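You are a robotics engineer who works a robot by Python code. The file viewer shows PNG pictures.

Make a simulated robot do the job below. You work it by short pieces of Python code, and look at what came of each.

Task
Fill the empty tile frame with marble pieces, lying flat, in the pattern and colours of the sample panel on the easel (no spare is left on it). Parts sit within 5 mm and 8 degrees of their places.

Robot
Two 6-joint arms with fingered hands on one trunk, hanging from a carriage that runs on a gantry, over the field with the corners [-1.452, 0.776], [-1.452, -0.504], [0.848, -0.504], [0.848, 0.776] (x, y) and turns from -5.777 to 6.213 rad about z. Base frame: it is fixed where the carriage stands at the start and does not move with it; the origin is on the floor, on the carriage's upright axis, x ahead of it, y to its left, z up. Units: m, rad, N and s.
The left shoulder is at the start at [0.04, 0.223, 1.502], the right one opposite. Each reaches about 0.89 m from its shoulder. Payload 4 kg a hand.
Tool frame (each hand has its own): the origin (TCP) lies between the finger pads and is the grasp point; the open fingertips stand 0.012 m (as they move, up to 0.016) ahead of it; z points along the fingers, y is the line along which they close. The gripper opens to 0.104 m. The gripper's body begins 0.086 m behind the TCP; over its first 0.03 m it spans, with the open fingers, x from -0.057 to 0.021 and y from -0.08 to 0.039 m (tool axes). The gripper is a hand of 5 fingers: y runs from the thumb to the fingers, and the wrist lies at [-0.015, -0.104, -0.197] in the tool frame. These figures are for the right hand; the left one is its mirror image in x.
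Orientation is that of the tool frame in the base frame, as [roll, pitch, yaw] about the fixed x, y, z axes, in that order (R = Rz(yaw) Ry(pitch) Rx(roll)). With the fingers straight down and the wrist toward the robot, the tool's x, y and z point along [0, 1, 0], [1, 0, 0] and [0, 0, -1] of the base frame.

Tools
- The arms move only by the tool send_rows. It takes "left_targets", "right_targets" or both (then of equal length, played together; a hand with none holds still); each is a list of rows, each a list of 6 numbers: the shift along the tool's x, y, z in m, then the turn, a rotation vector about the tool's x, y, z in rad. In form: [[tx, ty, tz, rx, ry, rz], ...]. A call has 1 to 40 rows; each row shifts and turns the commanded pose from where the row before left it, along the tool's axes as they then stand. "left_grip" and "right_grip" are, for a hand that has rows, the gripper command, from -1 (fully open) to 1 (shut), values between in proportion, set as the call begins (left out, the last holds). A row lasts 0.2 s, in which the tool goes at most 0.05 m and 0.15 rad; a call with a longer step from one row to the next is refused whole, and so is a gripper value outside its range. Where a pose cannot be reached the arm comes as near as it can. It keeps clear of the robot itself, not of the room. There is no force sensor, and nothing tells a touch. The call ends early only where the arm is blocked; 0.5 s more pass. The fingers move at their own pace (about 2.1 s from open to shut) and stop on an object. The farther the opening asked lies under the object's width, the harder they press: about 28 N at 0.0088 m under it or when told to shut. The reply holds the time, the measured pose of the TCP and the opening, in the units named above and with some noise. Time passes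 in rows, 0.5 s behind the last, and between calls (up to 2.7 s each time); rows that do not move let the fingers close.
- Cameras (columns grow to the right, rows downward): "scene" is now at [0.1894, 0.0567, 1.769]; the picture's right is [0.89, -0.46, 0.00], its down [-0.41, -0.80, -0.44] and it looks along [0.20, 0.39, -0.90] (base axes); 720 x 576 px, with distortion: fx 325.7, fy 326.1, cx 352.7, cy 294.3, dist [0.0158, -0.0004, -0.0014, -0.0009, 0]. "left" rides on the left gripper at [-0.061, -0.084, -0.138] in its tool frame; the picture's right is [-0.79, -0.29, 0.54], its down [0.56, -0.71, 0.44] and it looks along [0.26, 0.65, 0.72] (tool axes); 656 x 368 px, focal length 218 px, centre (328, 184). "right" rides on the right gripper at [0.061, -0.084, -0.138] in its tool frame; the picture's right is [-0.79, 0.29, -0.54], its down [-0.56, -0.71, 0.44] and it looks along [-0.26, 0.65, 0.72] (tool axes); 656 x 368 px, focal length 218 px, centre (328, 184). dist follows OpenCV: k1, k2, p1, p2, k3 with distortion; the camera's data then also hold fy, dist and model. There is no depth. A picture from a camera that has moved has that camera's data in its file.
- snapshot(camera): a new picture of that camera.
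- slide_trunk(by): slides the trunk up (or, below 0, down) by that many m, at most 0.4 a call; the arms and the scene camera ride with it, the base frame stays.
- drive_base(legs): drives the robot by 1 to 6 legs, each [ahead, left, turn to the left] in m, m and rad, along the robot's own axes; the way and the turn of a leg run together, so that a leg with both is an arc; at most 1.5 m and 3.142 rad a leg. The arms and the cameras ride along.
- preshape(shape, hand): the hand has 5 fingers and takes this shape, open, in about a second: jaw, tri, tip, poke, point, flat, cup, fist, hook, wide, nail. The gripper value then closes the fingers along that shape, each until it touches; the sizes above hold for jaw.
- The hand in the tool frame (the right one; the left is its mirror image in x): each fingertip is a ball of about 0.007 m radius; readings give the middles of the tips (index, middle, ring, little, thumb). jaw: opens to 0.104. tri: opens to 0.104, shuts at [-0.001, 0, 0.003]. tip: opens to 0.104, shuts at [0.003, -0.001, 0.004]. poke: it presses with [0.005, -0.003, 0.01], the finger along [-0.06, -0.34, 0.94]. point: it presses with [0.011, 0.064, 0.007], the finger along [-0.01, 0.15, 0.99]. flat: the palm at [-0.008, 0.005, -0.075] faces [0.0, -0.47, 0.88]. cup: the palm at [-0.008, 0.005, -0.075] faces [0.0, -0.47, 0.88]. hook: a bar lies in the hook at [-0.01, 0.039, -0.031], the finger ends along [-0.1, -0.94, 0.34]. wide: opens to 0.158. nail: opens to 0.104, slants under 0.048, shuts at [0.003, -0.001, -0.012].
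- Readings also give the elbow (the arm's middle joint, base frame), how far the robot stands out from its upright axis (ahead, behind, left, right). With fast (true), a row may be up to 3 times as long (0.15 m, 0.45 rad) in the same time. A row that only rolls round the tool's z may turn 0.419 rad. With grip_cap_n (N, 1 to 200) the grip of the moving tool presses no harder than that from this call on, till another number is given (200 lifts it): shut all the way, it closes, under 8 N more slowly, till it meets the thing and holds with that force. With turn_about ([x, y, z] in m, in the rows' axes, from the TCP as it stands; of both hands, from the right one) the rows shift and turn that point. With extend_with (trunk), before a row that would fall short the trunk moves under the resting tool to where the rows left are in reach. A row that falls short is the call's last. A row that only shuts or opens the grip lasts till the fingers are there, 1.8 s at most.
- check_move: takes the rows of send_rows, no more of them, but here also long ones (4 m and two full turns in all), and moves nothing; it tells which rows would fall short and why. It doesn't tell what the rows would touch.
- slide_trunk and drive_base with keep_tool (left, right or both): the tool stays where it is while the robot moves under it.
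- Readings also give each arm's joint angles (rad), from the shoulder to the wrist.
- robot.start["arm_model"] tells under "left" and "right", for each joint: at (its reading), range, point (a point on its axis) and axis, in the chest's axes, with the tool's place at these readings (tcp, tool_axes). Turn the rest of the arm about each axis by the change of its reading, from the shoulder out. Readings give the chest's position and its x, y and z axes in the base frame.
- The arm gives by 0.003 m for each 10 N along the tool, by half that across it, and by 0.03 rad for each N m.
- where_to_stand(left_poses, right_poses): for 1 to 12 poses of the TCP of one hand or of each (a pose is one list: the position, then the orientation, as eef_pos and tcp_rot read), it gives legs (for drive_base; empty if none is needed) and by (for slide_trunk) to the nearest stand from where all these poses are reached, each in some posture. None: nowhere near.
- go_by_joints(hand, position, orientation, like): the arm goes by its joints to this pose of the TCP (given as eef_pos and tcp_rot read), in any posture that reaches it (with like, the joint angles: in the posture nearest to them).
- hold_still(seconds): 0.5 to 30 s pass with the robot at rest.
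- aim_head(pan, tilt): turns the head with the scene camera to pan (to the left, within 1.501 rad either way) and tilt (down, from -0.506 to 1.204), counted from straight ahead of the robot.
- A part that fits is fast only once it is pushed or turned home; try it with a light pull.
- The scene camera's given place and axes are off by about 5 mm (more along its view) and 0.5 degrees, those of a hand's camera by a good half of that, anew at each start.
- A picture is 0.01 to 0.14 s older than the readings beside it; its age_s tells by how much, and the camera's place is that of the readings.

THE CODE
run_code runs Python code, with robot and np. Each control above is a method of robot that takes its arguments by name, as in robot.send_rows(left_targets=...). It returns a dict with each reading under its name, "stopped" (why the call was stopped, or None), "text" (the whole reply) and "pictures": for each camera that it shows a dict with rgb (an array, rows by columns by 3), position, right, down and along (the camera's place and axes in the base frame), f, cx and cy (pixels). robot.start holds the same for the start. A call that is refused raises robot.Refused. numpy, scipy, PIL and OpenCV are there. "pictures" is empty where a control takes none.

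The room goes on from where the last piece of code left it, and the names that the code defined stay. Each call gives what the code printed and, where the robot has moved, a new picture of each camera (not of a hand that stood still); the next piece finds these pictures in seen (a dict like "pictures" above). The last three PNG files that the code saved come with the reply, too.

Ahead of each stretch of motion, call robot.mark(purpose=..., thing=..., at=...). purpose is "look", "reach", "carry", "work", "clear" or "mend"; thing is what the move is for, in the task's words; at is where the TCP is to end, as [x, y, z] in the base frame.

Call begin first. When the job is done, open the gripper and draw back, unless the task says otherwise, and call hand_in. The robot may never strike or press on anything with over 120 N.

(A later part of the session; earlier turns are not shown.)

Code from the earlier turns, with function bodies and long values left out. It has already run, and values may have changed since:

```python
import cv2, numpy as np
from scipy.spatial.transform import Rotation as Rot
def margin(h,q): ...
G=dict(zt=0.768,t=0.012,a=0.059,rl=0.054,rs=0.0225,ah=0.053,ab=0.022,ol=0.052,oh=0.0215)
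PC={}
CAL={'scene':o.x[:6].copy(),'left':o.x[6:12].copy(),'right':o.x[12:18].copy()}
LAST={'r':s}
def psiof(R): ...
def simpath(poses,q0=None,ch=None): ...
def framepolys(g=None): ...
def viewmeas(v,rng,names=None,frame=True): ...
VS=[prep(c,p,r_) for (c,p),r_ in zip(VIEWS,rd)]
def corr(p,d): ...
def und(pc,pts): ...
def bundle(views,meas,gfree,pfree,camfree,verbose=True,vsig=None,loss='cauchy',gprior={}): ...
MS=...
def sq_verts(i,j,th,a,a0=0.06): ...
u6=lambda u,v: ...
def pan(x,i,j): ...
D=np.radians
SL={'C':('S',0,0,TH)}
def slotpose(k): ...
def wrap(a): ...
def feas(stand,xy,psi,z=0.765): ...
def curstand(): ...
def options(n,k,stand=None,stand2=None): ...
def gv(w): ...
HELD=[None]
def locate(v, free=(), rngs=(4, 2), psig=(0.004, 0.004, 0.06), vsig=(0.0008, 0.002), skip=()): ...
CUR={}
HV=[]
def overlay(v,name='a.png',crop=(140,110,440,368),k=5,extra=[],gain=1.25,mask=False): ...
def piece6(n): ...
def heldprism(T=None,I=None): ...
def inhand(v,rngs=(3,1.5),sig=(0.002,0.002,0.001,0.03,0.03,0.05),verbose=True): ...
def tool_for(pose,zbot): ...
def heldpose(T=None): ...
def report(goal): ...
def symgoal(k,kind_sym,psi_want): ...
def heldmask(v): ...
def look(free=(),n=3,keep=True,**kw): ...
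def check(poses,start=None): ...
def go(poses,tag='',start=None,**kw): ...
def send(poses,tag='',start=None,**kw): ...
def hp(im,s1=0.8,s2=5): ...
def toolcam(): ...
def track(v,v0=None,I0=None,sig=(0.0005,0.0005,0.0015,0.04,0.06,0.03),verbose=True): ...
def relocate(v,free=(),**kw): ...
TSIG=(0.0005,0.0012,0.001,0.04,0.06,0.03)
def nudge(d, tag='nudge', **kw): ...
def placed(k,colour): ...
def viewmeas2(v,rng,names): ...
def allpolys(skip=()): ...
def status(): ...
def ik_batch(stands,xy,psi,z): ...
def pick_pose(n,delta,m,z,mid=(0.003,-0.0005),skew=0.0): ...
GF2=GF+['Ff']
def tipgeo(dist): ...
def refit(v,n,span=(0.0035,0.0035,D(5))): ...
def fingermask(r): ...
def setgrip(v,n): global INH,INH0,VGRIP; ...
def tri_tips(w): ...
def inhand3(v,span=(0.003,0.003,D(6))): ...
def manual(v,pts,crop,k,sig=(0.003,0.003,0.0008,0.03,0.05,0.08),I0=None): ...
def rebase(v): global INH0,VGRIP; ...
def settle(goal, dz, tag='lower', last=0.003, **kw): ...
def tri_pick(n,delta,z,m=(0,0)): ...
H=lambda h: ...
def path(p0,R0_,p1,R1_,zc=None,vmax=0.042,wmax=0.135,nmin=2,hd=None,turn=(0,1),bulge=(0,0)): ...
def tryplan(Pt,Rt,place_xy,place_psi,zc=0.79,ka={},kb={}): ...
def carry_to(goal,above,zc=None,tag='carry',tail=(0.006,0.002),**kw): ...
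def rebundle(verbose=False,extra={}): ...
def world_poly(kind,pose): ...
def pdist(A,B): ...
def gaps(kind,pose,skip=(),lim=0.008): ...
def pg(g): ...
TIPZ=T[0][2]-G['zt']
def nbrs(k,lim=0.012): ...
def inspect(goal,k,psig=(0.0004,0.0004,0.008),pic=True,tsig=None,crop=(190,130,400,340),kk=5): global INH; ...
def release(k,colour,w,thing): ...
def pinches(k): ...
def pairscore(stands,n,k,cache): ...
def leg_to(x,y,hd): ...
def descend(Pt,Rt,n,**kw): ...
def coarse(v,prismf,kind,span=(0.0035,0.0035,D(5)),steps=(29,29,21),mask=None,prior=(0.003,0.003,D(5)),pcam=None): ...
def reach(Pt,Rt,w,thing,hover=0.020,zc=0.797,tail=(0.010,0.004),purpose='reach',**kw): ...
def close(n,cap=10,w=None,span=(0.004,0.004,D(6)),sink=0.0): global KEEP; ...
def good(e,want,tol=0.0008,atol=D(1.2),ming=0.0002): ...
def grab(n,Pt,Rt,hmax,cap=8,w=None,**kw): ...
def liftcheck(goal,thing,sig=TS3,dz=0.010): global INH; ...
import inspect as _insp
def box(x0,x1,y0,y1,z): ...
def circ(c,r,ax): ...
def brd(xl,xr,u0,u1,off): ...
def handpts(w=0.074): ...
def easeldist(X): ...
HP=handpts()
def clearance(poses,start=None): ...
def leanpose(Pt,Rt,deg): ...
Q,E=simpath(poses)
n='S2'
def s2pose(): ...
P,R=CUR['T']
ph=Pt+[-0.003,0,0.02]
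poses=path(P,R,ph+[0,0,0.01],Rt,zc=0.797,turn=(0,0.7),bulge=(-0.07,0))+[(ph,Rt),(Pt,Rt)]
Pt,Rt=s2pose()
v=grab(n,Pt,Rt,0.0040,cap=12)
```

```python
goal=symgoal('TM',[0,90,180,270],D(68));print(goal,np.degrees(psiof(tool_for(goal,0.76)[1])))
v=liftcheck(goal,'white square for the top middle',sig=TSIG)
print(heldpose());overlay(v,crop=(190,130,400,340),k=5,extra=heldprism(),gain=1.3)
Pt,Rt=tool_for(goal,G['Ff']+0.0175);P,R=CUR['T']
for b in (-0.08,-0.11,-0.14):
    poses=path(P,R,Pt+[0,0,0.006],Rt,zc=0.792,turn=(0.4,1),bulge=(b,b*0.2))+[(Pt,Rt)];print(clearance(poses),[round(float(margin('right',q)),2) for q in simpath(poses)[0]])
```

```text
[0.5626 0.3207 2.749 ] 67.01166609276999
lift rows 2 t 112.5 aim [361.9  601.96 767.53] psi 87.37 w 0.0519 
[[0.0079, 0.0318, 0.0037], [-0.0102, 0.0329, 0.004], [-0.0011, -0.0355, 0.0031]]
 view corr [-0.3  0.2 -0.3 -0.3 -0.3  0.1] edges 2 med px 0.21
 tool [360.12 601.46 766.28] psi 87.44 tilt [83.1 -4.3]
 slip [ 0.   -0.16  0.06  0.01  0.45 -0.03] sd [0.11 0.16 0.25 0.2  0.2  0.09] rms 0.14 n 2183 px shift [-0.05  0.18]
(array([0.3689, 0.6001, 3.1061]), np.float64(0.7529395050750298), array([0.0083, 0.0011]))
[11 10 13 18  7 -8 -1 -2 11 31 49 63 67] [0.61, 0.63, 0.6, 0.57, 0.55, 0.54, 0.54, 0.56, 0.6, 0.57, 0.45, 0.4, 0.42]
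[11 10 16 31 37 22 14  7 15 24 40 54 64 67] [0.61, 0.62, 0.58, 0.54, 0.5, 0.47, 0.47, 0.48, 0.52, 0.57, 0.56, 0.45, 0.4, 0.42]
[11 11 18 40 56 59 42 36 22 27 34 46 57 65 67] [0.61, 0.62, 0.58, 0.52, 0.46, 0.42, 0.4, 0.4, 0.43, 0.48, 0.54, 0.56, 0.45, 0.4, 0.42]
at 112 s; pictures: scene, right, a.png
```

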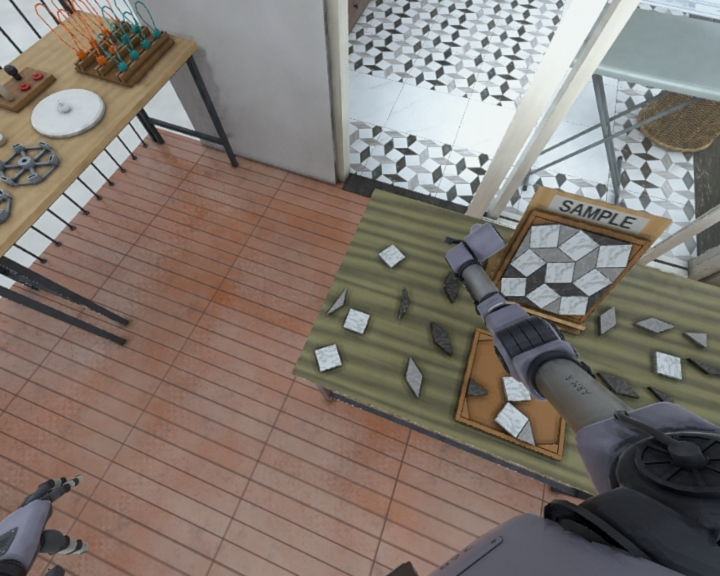

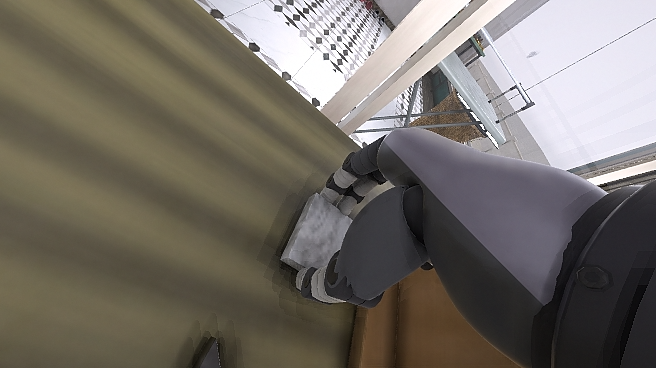

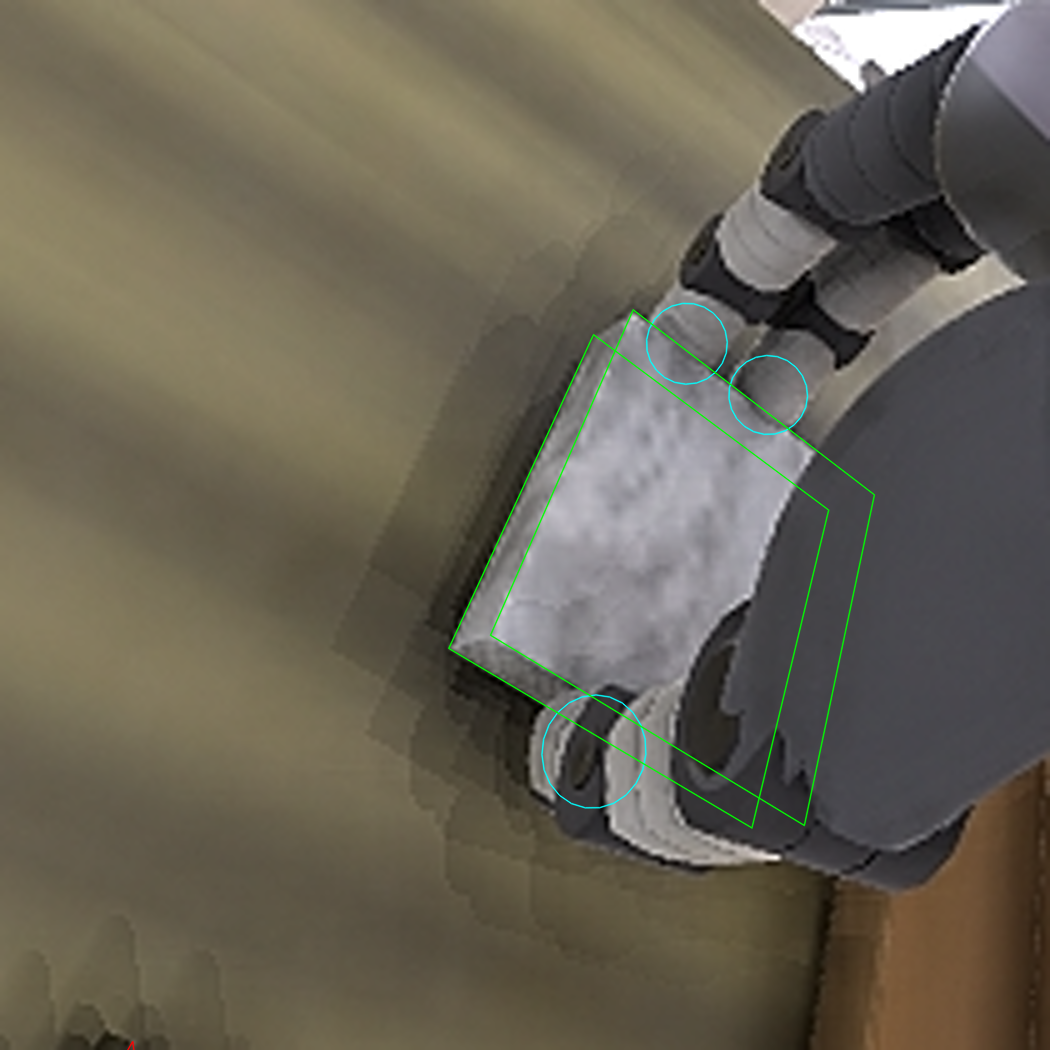

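```python
Pt,Rt=tool_for(goal,G['Ff']+0.0165);P,R=CUR['T']
print(clearance(path(P,R,Pt+[0,0,0.006],Rt,zc=0.792,turn=(0.4,1),bulge=(-0.125,-0.035))))
r=carry_to(goal,0.0165,zc=0.792,turn=(0.4,1),bulge=(-0.125,-0.035))
v,e=inspect(goal,'TM');status()
```

```text
[11 11 17 34 46 45 33 28 21 27 39 50 60 66]
 sim margin 0.41 q5 [-1.25 -0.75] max step 0.16
carry rows 16 t 116.0 aim [554.83 324.99 781.31] psi 66.98 w 0.0519 
 view corr [-0.8 -0.6  0.2  0.1  1.3 -1.3] edges 14 med px 0.08
   SW_C moved mm/deg [ 0.57 -0.3  -0.04] sd [0.21 0.22 0.2 ] edges 4
   AG_At moved mm/deg [ 0.63 -0.3  -0.19] sd [0.22 0.15 0.26] edges 3
 tool [554.42 325.71 781.73] psi 67.03 tilt [ 93.8 -32.6]
 slip [ 0.08 -0.14  0.34 -0.24  1.55 -0.32] sd [0.18 0.25 0.39 0.36 0.39 0.17] rms 0.26 n 2136 px shift [-0.16  0.2 ]
 held piece off goal mm/deg [-0.43  0.78  0.36] above floor 16.7 tilt deg [ 0.39 -0.77]
 gaps {'C': 3.3, 'At': -0.4, 'rim': 0.8} tips over rim 11.9
   SW_C [ 0.23 -0.03  0.01]
   AG_Ab [ 0.83 -1.01 -0.02]
   SW_BM [ 0.28 -1.19 -0.44]
   AG_At [ 1.   -1.53 -0.36]
   AD_Al [1.13 0.52 1.36]
at 116 s; pictures: scene, right, a.png
```

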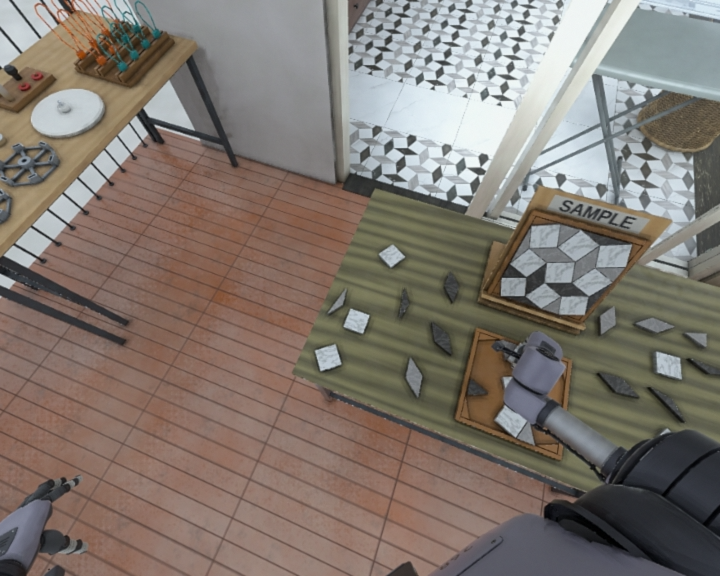

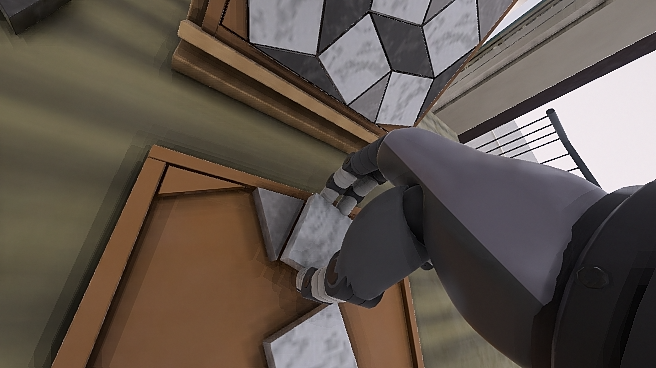

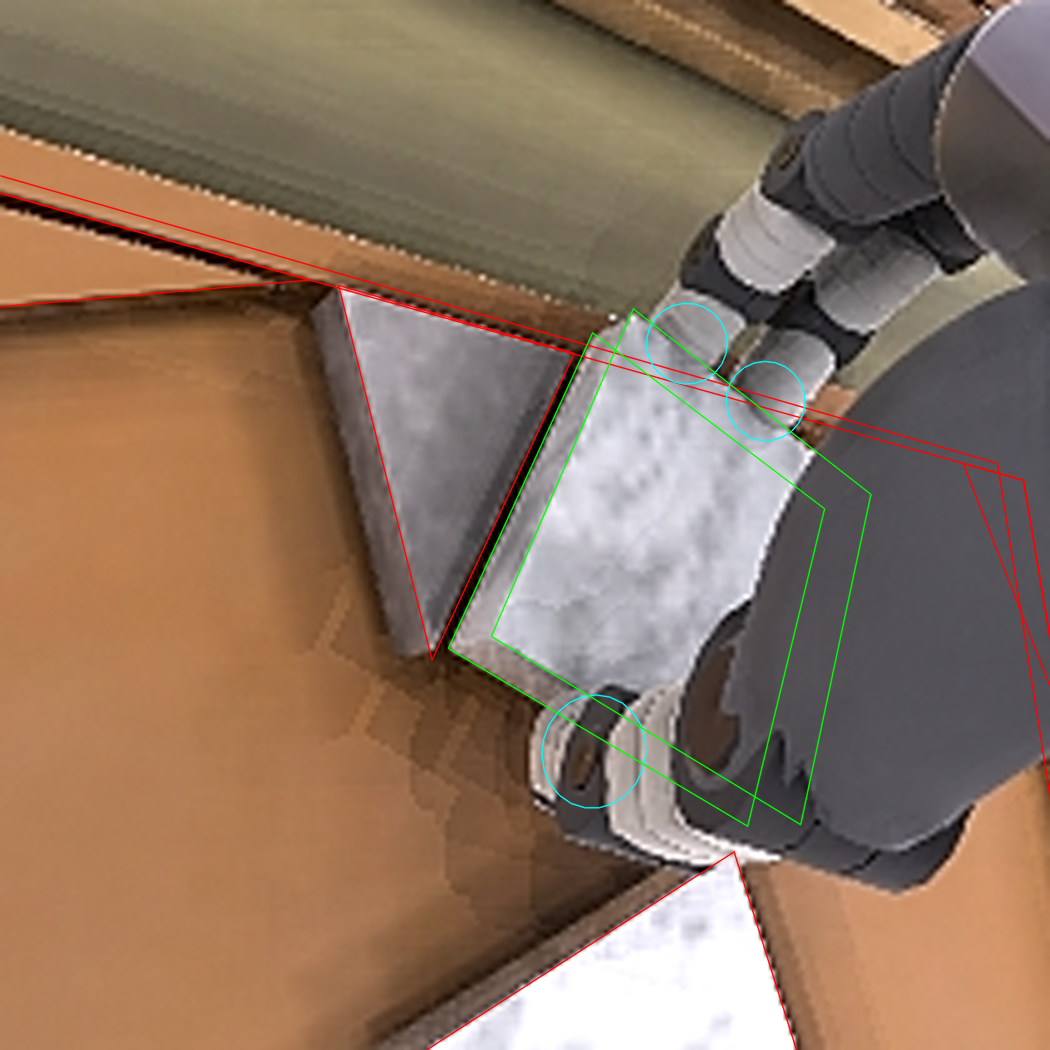

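```python
want=np.array([0.0011,0.0003,0])
r=settle(goal+want,G['Fz']+TIPZ-CUR['T'][0][2]+0.0008,last=0.0085)
v,e=inspect(goal,'TM');status()
```

```text
lower rows 2 t 116.8 aim [555.98 325.28 770.59] psi 66.67 w 0.0516 
 view corr [-0.3  0.6 -0.2 -0.5  0.  -0.4] edges 12 med px 0.06
   SW_C moved mm/deg [ 0.21 -0.11  0.04] sd [0.21 0.25 0.22] edges 3
   AG_At moved mm/deg [0.31 0.03 0.14] sd [0.26 0.15 0.25] edges 3
 tool [557.06 325.81 771.02] psi 66.57 tilt [ 91.8 -33.9]
 slip [ 0.62 -0.34  0.68 -0.25  1.66  0.87] sd [0.19 0.27 0.41 0.37 0.41 0.17] rms 0.27 n 2121 px shift [-0.91 -0.09]
 held piece off goal mm/deg [ 1.63  0.83 -1.28] above floor 5.6 tilt deg [ 0.53 -0.9 ]
 gaps {'C': 3.1, 'At': 0.5, 'rim': 0.3} tips over rim 1.2
   SW_C [ 0.45 -0.14  0.05]
   AG_Ab [ 0.83 -1.01 -0.02]
   SW_BM [ 0.28 -1.19 -0.44]
   AG_At [ 1.31 -1.5  -0.22]
   AD_Al [1.13 0.52 1.36]
at 117 s; pictures: scene, right, a.png
```

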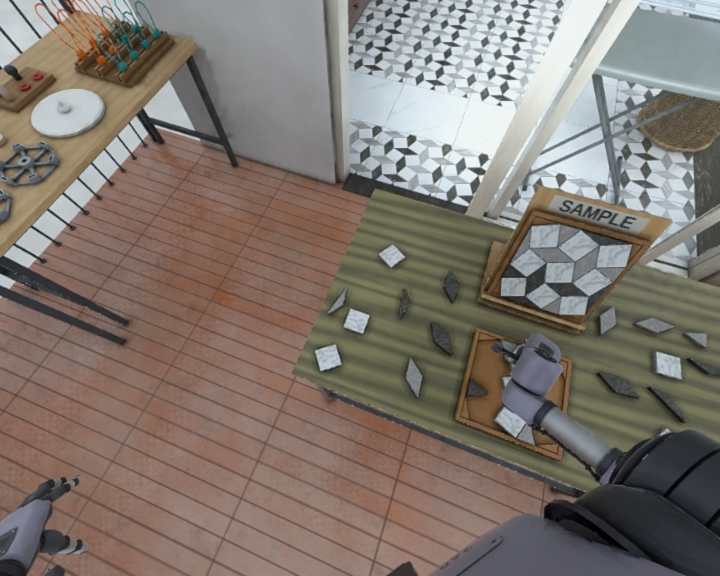

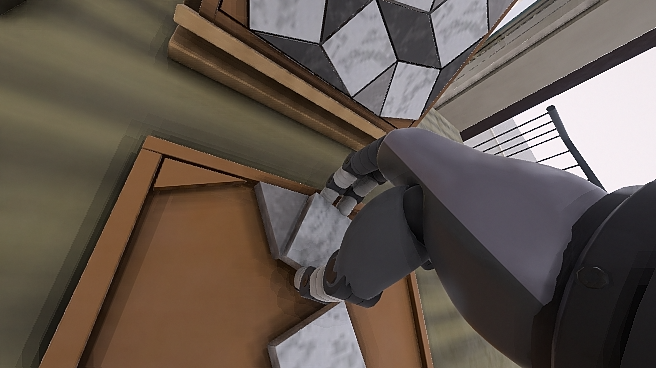

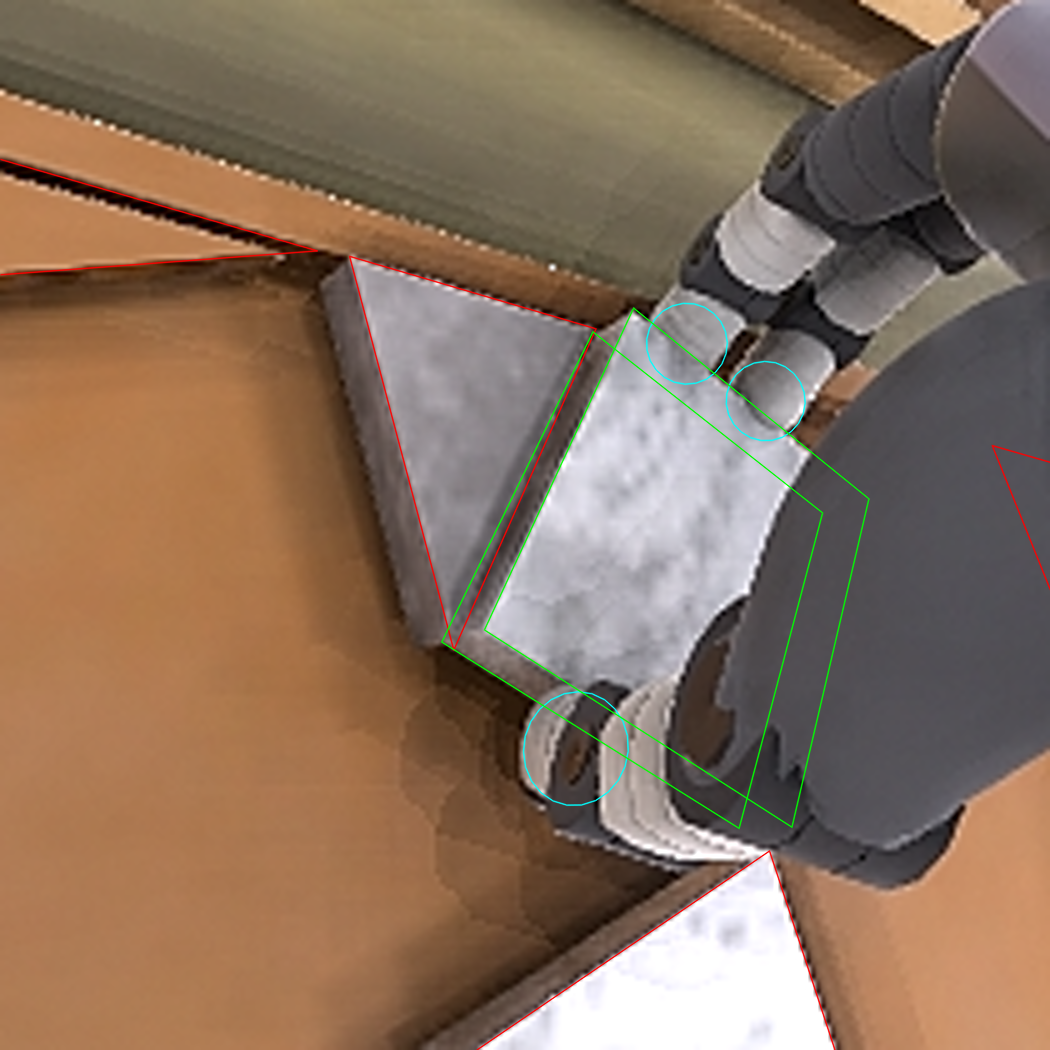

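```python
print(np.array(LAST['r']['right_fingertips']).tolist());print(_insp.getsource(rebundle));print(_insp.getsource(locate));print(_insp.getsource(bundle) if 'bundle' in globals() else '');print(G)
```

```text
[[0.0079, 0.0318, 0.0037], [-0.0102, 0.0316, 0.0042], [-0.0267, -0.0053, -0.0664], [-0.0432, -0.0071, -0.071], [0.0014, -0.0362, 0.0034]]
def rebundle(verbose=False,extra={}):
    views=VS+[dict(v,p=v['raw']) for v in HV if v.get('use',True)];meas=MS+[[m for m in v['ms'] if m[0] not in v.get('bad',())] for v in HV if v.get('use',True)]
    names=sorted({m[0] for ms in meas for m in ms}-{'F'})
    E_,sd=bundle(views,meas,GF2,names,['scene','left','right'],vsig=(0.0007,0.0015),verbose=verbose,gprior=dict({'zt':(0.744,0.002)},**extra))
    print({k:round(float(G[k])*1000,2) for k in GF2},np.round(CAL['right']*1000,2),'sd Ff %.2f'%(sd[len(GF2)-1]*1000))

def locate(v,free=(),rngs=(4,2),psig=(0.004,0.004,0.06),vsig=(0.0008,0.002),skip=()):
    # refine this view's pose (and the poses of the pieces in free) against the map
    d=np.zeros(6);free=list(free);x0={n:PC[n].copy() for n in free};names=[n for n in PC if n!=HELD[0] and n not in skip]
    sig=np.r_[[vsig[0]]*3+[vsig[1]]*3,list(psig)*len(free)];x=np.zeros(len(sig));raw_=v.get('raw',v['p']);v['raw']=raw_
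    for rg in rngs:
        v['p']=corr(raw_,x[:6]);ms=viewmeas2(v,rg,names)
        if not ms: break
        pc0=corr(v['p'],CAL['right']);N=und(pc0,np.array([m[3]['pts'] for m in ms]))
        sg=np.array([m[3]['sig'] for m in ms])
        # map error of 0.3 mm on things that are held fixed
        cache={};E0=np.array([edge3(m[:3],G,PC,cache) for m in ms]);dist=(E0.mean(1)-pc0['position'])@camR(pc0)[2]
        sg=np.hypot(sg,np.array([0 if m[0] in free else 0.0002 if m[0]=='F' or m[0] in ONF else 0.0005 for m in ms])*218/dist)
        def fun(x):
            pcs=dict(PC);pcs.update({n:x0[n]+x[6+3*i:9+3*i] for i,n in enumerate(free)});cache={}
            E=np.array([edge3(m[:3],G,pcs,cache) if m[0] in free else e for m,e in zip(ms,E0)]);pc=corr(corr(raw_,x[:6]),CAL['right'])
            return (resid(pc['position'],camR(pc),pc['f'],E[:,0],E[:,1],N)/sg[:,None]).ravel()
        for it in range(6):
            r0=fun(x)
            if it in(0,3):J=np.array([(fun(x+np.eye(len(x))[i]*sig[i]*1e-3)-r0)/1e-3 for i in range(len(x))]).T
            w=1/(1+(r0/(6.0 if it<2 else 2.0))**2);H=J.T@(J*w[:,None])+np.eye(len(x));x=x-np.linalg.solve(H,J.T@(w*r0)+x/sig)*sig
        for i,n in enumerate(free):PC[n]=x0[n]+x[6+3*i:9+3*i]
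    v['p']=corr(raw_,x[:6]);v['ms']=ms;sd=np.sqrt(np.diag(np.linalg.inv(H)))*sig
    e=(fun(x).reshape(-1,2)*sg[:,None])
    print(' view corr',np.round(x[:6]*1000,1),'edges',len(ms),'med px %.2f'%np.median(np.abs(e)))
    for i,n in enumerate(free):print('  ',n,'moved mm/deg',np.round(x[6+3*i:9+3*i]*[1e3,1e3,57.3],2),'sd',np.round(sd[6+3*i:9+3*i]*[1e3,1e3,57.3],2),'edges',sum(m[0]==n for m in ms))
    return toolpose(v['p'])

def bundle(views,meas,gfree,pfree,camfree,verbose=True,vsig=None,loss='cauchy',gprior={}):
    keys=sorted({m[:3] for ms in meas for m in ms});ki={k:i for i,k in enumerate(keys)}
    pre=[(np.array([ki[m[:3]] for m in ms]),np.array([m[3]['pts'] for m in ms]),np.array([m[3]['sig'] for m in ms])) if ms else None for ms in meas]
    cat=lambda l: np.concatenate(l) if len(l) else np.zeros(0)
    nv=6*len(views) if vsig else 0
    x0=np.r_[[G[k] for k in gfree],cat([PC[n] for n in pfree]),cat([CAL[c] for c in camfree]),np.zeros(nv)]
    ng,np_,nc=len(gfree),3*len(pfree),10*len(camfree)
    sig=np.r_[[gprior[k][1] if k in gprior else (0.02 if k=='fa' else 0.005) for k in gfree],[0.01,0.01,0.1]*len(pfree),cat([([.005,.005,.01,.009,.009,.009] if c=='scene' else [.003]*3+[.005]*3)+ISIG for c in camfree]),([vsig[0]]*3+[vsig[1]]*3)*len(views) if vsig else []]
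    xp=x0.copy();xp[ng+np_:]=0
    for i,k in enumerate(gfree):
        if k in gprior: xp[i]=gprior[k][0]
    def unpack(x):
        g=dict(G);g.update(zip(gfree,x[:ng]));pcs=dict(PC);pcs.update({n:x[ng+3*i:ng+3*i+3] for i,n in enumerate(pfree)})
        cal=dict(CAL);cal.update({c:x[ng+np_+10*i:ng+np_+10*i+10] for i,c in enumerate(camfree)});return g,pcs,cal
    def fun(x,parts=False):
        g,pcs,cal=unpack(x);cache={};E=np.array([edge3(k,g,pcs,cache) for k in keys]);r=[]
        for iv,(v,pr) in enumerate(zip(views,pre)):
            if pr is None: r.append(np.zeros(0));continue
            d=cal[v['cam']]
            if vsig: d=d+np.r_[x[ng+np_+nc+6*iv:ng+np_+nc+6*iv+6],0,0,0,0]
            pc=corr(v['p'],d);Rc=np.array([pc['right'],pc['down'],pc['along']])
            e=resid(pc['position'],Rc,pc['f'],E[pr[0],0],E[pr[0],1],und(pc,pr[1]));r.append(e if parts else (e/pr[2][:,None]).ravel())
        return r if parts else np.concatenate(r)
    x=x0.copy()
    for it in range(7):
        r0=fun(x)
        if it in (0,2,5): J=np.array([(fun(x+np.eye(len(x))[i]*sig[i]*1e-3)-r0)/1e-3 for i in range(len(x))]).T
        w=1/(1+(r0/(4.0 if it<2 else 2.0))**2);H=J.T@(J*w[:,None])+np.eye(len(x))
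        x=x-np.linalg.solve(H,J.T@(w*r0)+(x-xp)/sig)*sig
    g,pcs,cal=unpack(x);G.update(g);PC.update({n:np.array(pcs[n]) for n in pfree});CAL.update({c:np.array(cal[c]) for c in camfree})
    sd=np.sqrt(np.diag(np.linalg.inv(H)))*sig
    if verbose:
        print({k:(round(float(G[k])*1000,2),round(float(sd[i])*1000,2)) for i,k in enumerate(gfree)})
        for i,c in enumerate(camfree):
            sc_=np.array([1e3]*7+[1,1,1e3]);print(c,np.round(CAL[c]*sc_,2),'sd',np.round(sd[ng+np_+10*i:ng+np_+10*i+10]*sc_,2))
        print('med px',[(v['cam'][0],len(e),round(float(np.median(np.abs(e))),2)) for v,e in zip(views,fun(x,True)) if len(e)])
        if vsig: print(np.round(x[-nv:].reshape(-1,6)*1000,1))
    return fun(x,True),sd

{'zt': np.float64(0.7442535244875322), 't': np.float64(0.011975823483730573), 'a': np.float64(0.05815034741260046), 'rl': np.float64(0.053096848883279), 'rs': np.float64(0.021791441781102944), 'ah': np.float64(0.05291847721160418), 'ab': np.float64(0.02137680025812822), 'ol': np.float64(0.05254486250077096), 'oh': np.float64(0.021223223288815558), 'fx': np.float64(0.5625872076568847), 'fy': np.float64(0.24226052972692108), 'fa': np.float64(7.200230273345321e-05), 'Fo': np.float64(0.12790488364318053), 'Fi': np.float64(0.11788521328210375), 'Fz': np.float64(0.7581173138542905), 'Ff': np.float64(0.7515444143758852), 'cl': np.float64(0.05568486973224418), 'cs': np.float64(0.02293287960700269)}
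at 117 s; pictures: none, as the robot has not moved
```

```python
import time,copy
SAVE=copy.deepcopy((G,PC,CAL))
EXCL={'AG1','AG2'}
def rebundle2(hv,verbose=False,extra={},gf=None):
    gf=gf or GF2
    views=VS+[dict(v,p=v['raw']) for v in hv];meas=[[m for m in ms if m[0] not in EXCL] for ms in MS]+[[m for m in v['ms'] if m[0] not in v.get('bad',()) and m[0] not in EXCL] for v in hv]
    names=sorted({m[0] for ms in meas for m in ms}-{'F'})
    E_,sd=bundle(views,meas,gf,names,['scene','left','right'],vsig=(0.0007,0.0015),verbose=verbose,gprior=dict({'zt':(0.744,0.002)},**extra))
    print({k:(round(float(G[k])*1000,2),round(sd[i]*1000,2)) for i,k in enumerate(gf)},np.round(CAL['right']*1000,2));return E_
t0=time.time();print(GF2,len(VS),len(HV))
hv=[v for v in HV if v.get('use',True) and 'ms' in v]
print([ (i,v['cam'],np.round(np.linalg.norm(np.array(v['p']['position'])-np.array(v['raw']['position']))*1000,1)) for i,v in enumerate(hv)])
E_=rebundle2(hv);print(time.time()-t0);status()
print([round(float(np.median(np.abs(e))),2) for e in E_ if len(e)])
```

```text
['zt', 't', 'a', 'rl', 'rs', 'ah', 'ab', 'ol', 'oh', 'fx', 'fy', 'fa', 'Fo', 'Fi', 'Fz', 'cl', 'cs', 'Ff'] 10 62
[(0, 'right', np.float64(0.8)), (1, 'right', np.float64(0.6)), (2, 'right', np.float64(0.5)), (3, 'right', np.float64(0.8)), (4, 'right', np.float64(0.8)), (5, 'right', np.float64(1.9)), (6, 'right', np.float64(0.8)), (7, 'right', np.float64(1.1)), (8, 'right', np.float64(0.9)), (9, 'right', np.float64(0.9)), (10, 'right', np.float64(1.3)), (11, 'right', np.float64(1.6)), (12, 'right', np.float64(0.8)), (13, 'right', np.float64(0.7)), (14, 'right', np.float64(0.7)), (15, 'right', np.float64(2.1)), (16, 'right', np.float64(1.7)), (17, 'right', np.float64(1.3)), (18, 'right', np.float64(0.3)), (19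, 'right', np.float64(0.4)), (20, 'right', np.float64(0.6)), (21, 'right', np.float64(1.2)), (22, 'right', np.float64(1.0)), (23, 'right', np.float64(1.5)), (24, 'right', np.float64(0.9)), (25, 'right', np.float64(2.0)), (26, 'right', np.float64(1.0)), (27, 'right', np.float64(1.0)), (28, 'right', np.float64(1.1)), (29, 'right', np.float64(1.0)), (30, 'right', np.float64(0.5)), (31, 'right', np.float64(1.3)), (32, 'right', np.float64(1.4)), (33, 'right', np.float64(1.4)), (34, 'right', np.float64(1.2)), (35, 'right', np.float64(1.3)), (36, 'right', np.float64(1.0)), (37, 'right', np.float64(1.5)), (38, 'right', np.float64(1.2)), (39, 'right', np.float64(1.6)), (40, 'right', np.float64(0.6)), (41, 'right', np.float64(1.4)), (42, 'right', np.float64(1.2)), (43, 'right', np.float64(1.2)), (44, 'right', np.float64(1.2)), (45, 'right', np.float64(1.5)), (46, 'right', np.float64(2.5)), (47, 'right', np.float64(2.1)), (48, 'right', np.float64(1.2)), (49, 'right', np.float64(0.5)), (50, 'right', np.float64(0.4)), (51, 'right', np.float64(1.2)), (52, 'right', np.float64(1.2)), (53, 'right', np.float64(1.7)), (54, 'right', np.float64(1.3)), (55, 'right', np.float64(1.2)), (56, 'right', np.float64(1.4)), (57, 'right', np.float64(0.8)), (58, 'right', np.float64(0.0)), (59, 'right', np.float64(0.5)), (60, 'right', np.float64(1.0)), (61, 'right', np.float64(0.7))]
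{'zt': (744.45, np.float64(1.27)), 't': (12.01, np.float64(0.04)), 'a': (57.97, np.float64(0.03)), 'rl': (52.84, np.float64(0.07)), 'rs': (21.75, np.float64(0.03)), 'ah': (51.97, np.float64(0.15)), 'ab': (21.26, np.float64(0.07)), 'ol': (50.83, np.float64(0.2)), 'oh': (20.64, np.float64(0.08)), 'fx': (562.56, np.float64(0.11)), 'fy': (242.51, np.float64(0.11)), 'fa': (-0.07, np.float64(0.43)), 'Fo': (128.04, np.float64(0.05)), 'Fi': (118.07, np.float64(0.05)), 'Fz': (758.2, np.float64(1.27)), 'cl': (55.83, np.float64(0.08)), 'cs': (23.01, np.float64(0.03)), 'Ff': (752.17, np.float64(1.27))} [   0.65   -2.46    1.36    2.77   -5.73   -1.91    0.11 -416.95 -414.9     0.02]
42.335477113723755
   SW_C [0.19 0.   0.11]
   AG_Ab [ 1.22 -1.26 -0.09]
   SW_BM [ 0.82 -1.3  -0.47]
   AG_At [ 1.01 -1.39 -0.47]
   AD_Al [1.38 0.36 2.41]
[0.14, 0.15, 0.07, 0.14, 0.15, 0.15, 0.11, 0.1, 0.11, 0.15, 0.08, 0.08, 0.1, 0.09, 0.09, 0.06, 0.11, 0.11, 0.1, 0.08, 0.07, 0.04, 0.08, 0.1, 0.1, 0.09, 0.06, 0.06, 0.05, 0.04, 0.06, 0.11, 0.12, 0.1, 0.13, 0.03, 0.02, 0.02, 0.01, 0.07, 0.07, 0.06, 0.06, 0.08, 0.08, 0.06, 0.06, 0.1, 0.08, 0.08, 0.09, 0.08, 0.05, 0.09, 0.1, 0.08, 0.09, 0.11, 0.07, 0.06, 0.04, 0.05, 0.06, 0.1, 0.09, 0.1, 0.08, 0.08, 0.12, 0.11, 0.08, 0.06]
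at 117 s; pictures: none, as the robot has not moved
```

```python
print({k:(s[0],np.round(np.array(s[1:4] if np.isscalar(s[1]) else s[1],dtype=object).astype(float),4).tolist()) if False else s for k,s in SL.items()})
for k in SL:
    sp=slotpose(k);A=world_poly(SL[k][0],sp);L=(A-[G['fx'],G['fy']])
    print(k,{j:round(pdist(A,world_poly(SL[j][0],slotpose(j)))*1000,2) for j in SL if j!=k and pdist(A,world_poly(SL[j][0],slotpose(j)))<0.0025},'rim %.2f'%((G['Fi']-np.abs(L).max())*1000),'fill %.2f'%(min(pdist(A,T[:,:2]) for T in framepolys()[3:])*1000))
print(SAVE[2]['right']*1000, TIPZ, H(0))
```

```text
{'C': ('S', 0, 0, np.float64(0.39269908169872414)), 'TM': ('S', np.float64(0.0), np.float64(0.07839377789258259), np.float64(-0.39269908169872414)), 'TR': ('S', np.float64(0.07839377789258259), np.float64(0.07839377789258259), np.float64(0.39269908169872414)), 'At': ('A', np.float64(-0.039196888946291294), np.float64(0.09927400017220722), -1.5707963267948966), 'Ot': ('O', np.float64(0.039196888946291294), np.float64(0.10970733350554054), -1.5707963267948966), 'Rtr': ('R', np.float64(0.039196888946291294), np.float64(0.039196888946291294), 1.5707963267948966), 'ML': ('S', np.float64(-0.07839377789258259), np.float64(4.80023445846099e-18), np.float64(1.1780972450961724)), 'TL': ('S', np.float64(-0.07839377789258259), np.float64(0.07839377789258259), np.float64(1.9634954084936207)), 'Al': ('A', np.float64(-0.09927400017220722), np.float64(-0.03919688894629129), 0.0), 'Ol': ('O', np.float64(-0.10970733350554054), np.float64(0.0391968889462913), 0.0), 'Rtl': ('R', np.float64(-0.039196888946291294), np.float64(0.039196888946291294), 3.141592653589793), 'BM': ('S', np.float64(-9.60046891692198e-18), np.float64(-0.07839377789258259), np.float64(2.748893571891069)), 'BL': ('S',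 np.float64(-0.0783937778925826), np.float64(-0.07839377789258258), np.float64(3.5342917352885173)), 'Ab': ('A', np.float64(0.03919688894629128), np.float64(-0.09927400017220722), 1.5707963267948966), 'Ob': ('O', np.float64(-0.03919688894629131), np.float64(-0.10970733350554054), 1.5707963267948966), 'Rbl': ('R', np.float64(-0.0391968889462913), np.float64(-0.03919688894629129), 4.71238898038469), 'MR': ('S', np.float64(0.07839377789258259), np.float64(-1.440070337538297e-17), np.float64(4.319689898685965)), 'BR': ('S', np.float64(0.07839377789258258), np.float64(-0.0783937778925826), np.float64(5.105088062083414)), 'Ar': ('A', np.float64(0.09927400017220724), np.float64(0.039196888946291274), 3.141592653589793), 'Or': ('O', np.float64(0.10970733350554053), np.float64(-0.039196888946291315), 3.141592653589793), 'Rbr': ('R', np.float64(0.03919688894629129), np.float64(-0.0391968889462913), 6.283185307179586)}
C {'Rtr': np.float64(2.01), 'Rtl': np.float64(2.01), 'Rbl': np.float64(2.01), 'Rbr': np.float64(2.01)} rim 80.20 fill 103.92
TM {'At': np.float64(1.96), 'Ot': np.float64(1.85), 'Rtr': np.float64(2.01), 'Rtl': np.float64(2.01)} rim 1.80 fill 43.70
TR {'Ot': np.float64(1.85), 'Rtr': np.float64(2.01), 'Ar': np.float64(1.96)} rim 1.80 fill 1.49
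At {'TM': np.float64(1.96), 'TL': np.float64(1.96)} rim 1.47 fill 2.31
Ot {'TM': np.float64(1.85), 'TR': np.float64(1.85)} rim 1.48 fill 5.25
Rtr {'C': np.float64(2.01), 'TM': np.float64(2.01), 'TR': np.float64(2.01), 'MR': np.float64(2.01)} rim 26.04 fill 61.57
ML {'Al': np.float64(1.96), 'Ol': np.float64(1.85), 'Rtl': np.float64(2.01), 'Rbl': np.float64(2.01)} rim 1.80 fill 43.70
TL {'At': np.float64(1.96), 'Ol': np.float64(1.85), 'Rtl': np.float64(2.01)} rim 1.80 fill 1.49
Al {'ML': np.float64(1.96), 'BL': np.float64(1.96)} rim 1.47 fill 2.31
Ol {'ML': np.float64(1.85), 'TL': np.float64(1.85)} rim 1.48 fill 5.25
Rtl {'C': np.float64(2.01), 'TM': np.float64(2.01), 'ML': np.float64(2.01), 'TL': np.float64(2.01)} rim 26.04 fill 61.57
BM {'Ab': np.float64(1.96), 'Ob': np.float64(1.85), 'Rbl': np.float64(2.01), 'Rbr': np.float64(2.01)} rim 1.80 fill 43.70
BL {'Al': np.float64(1.96), 'Ob': np.float64(1.85), 'Rbl': np.float64(2.01)} rim 1.80 fill 1.49
Ab {'BM': np.float64(1.96), 'BR': np.float64(1.96)} rim 1.47 fill 2.31
Ob {'BM': np.float64(1.85), 'BL': np.float64(1.85)} rim 1.48 fill 5.25
Rbl {'C': np.float64(2.01), 'ML': np.float64(2.01), 'BM': np.float64(2.01), 'BL': np.float64(2.01)} rim 26.04 fill 61.57
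MR {'Rtr': np.float64(2.01), 'Ar': np.float64(1.96), 'Or': np.float64(1.85), 'Rbr': np.float64(2.01)} rim 1.80 fill 43.70
BR {'Ab': np.float64(1.96), 'Or': np.float64(1.85), 'Rbr': np.float64(2.01)} rim 1.80 fill 1.49
Ar {'TR': np.float64(1.96), 'MR': np.float64(1.96)} rim 1.47 fill 2.31
Or {'MR': np.float64(1.85), 'BR': np.float64(1.85)} rim 1.48 fill 5.25
Rbr {'C': np.float64(2.01), 'BM': np.float64(2.01), 'MR': np.float64(2.01), 'BR': np.float64(2.01)} rim 26.04 fill 61.57
[   0.5956   -2.3845    1.226     3.3812   -5.4593   -1.9336    0.8677 -245.3042 -459.0193   -0.4786] 0.01167739975420301 0.7561291112002656
at 117 s; pictures: none, as the robot has not moved
```

```python
goal=symgoal('TM',[0,90,180,270],D(68))
v,e=inspect(goal,'TM',psig=(0.0002,0.0002,0.004),crop=(220,150,380,310),kk=7);status()
```

```text
view corr [-0.1  0.3 -0.2 -0.4 -0.6  0.1] edges 12 med px 0.04
   SW_C moved mm/deg [ 0.01  0.01 -0.04] sd [0.14 0.17 0.17] edges 3
   AG_At moved mm/deg [0.04 0.02 0.03] sd [0.16 0.12 0.18] edges 3
 tool [557.03 326.1  771.17] psi 66.57 tilt [ 91.  -33.7]
 slip [ 0.69 -0.45  0.55 -0.24  1.81  0.85] sd [0.19 0.27 0.42 0.38 0.4  0.17] rms 0.28 n 2101 px shift [-0.92 -0.08]
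 held piece off goal mm/deg [ 1.5   0.8  -1.25] above floor 5.2 tilt deg [ 0.72 -0.96]
 gaps {'C': 3.1, 'At': 1.2, 'rim': 0.7} tips over rim 1.3
   SW_C [0.2  0.01 0.07]
   AG_Ab [ 1.22 -1.26 -0.09]
   SW_BM [ 0.82 -1.3  -0.47]
   AG_At [ 1.05 -1.37 -0.44]
   AD_Al [1.38 0.36 2.41]
at 117 s; pictures: a.png
```

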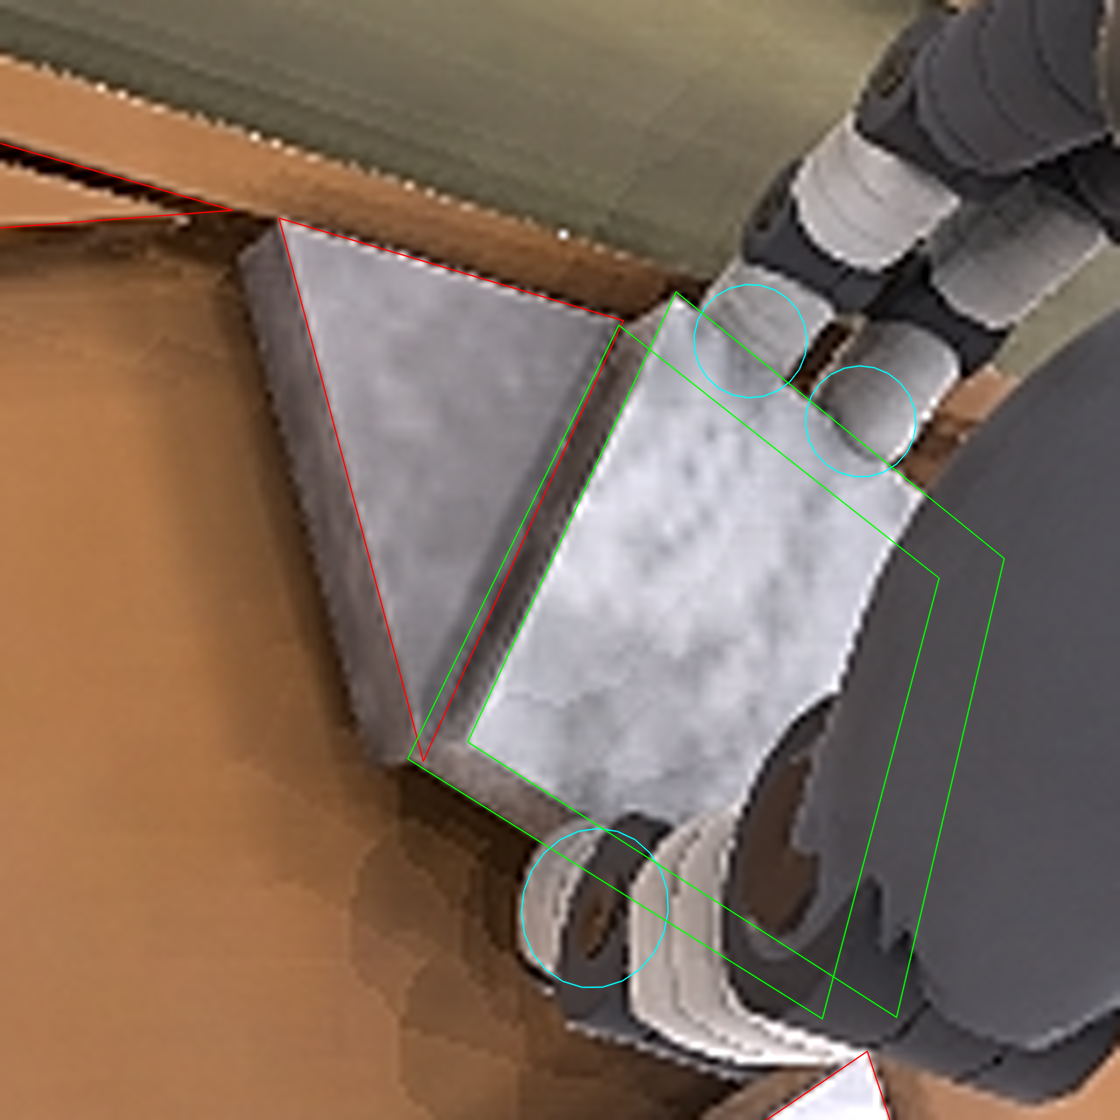

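```python
want=np.array([0.0002,0.0002,0])
r=settle(goal+want,-0.001)
v,e=inspect(goal,'TM',psig=(0.0003,0.0003,0.006),crop=(220,150,380,310),kk=7);status()
```

```text
lower rows 1 t 117.2 aim [555.64 325.34 770.17] psi 67.82 w 0.0517 
 view corr [ 0.3 -0.5  0.1  0.5  0.4  1.3] edges 12 med px 0.08
   SW_C moved mm/deg [ 0.14  0.03 -0.04] sd [0.18 0.22 0.2 ] edges 3
   AG_At moved mm/deg [0.01 0.08 0.06] sd [0.22 0.14 0.22] edges 3
 tool [556.7  326.06 771.14] psi 67.40 tilt [ 92.6 -25.2]
 slip [ 0.34 -0.36  0.48 -0.36  1.86  0.26] sd [0.19 0.27 0.41 0.39 0.41 0.18] rms 0.26 n 2109 px shift [-0.5   0.17]
 held piece off goal mm/deg [1.59 0.82 0.19] above floor 5.2 tilt deg [ 0.7  -1.44]
 gaps {'C': 3.7, 'At': 1.6, 'rim': 1.0} tips over rim 1.3
   SW_C [0.34 0.04 0.03]
   AG_Ab [ 1.22 -1.26 -0.09]
   SW_BM [ 0.82 -1.3  -0.47]
   AG_At [ 1.06 -1.29 -0.38]
   AD_Al [1.38 0.36 2.41]
at 117 s; pictures: scene, a.png
```

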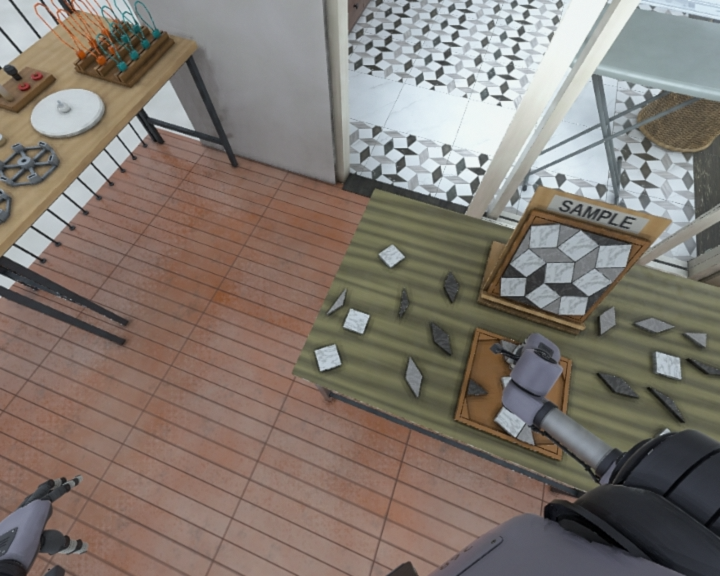

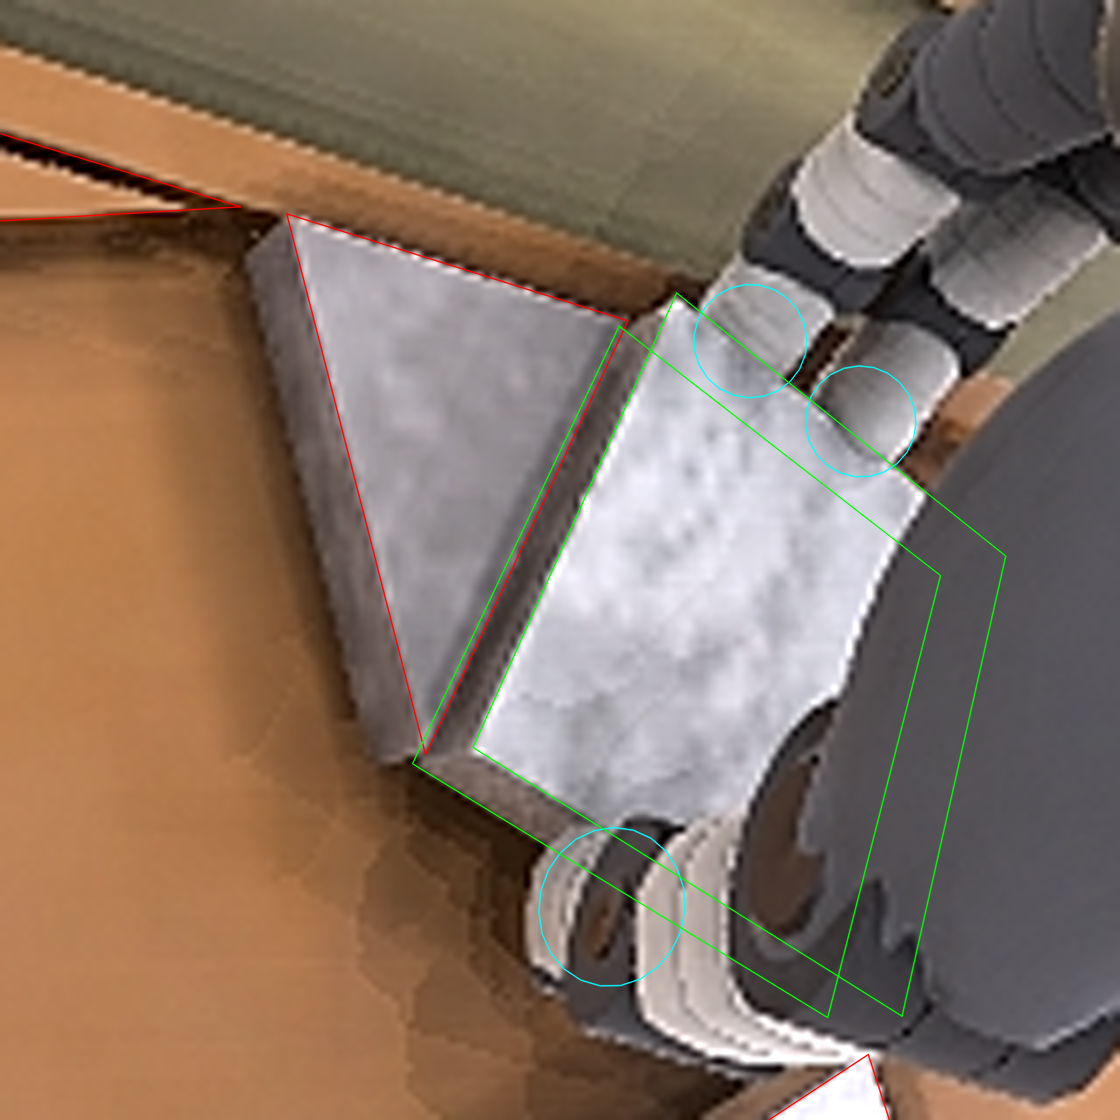

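```python
want=np.array([0.0002,0.0001,0])
r=settle(goal+want,0.0)
v,e=inspect(goal,'TM',psig=(0.0003,0.0003,0.006),crop=(220,150,380,310),kk=7);status()
```

```text
lower rows 1 t 117.7 aim [555.32 325.36 771.14] psi 67.21 w 0.0517 
 view corr [ 0.6  0.3  0.2 -1.   0.  -0.2] edges 14 med px 0.08
   SW_C moved mm/deg [-0.1  -0.16 -0.04] sd [0.18 0.21 0.19] edges 4
   AG_At moved mm/deg [ 0.08 -0.12 -0.04] sd [0.21 0.14 0.23] edges 3
 tool [555.19 325.02 770.99] psi 67.41 tilt [ 92.5 -24.8]
 slip [ 0.22 -0.31  0.41 -0.04  1.84  0.14] sd [0.18 0.26 0.4  0.36 0.39 0.17] rms 0.27 n 2109 px shift [-0.33  0.2 ]
 held piece off goal mm/deg [ 0.2  -0.21  0.28] above floor 5.2 tilt deg [ 0.81 -1.14]
 gaps {'C': 2.6, 'At': 0.6, 'rim': 2.1} tips over rim 1.1
   SW_C [ 0.24 -0.11 -0.  ]
   AG_Ab [ 1.22 -1.26 -0.09]
   SW_BM [ 0.82 -1.3  -0.47]
   AG_At [ 1.14 -1.4  -0.42]
   AD_Al [1.38 0.36 2.41]
at 118 s; pictures: scene, a.png
```

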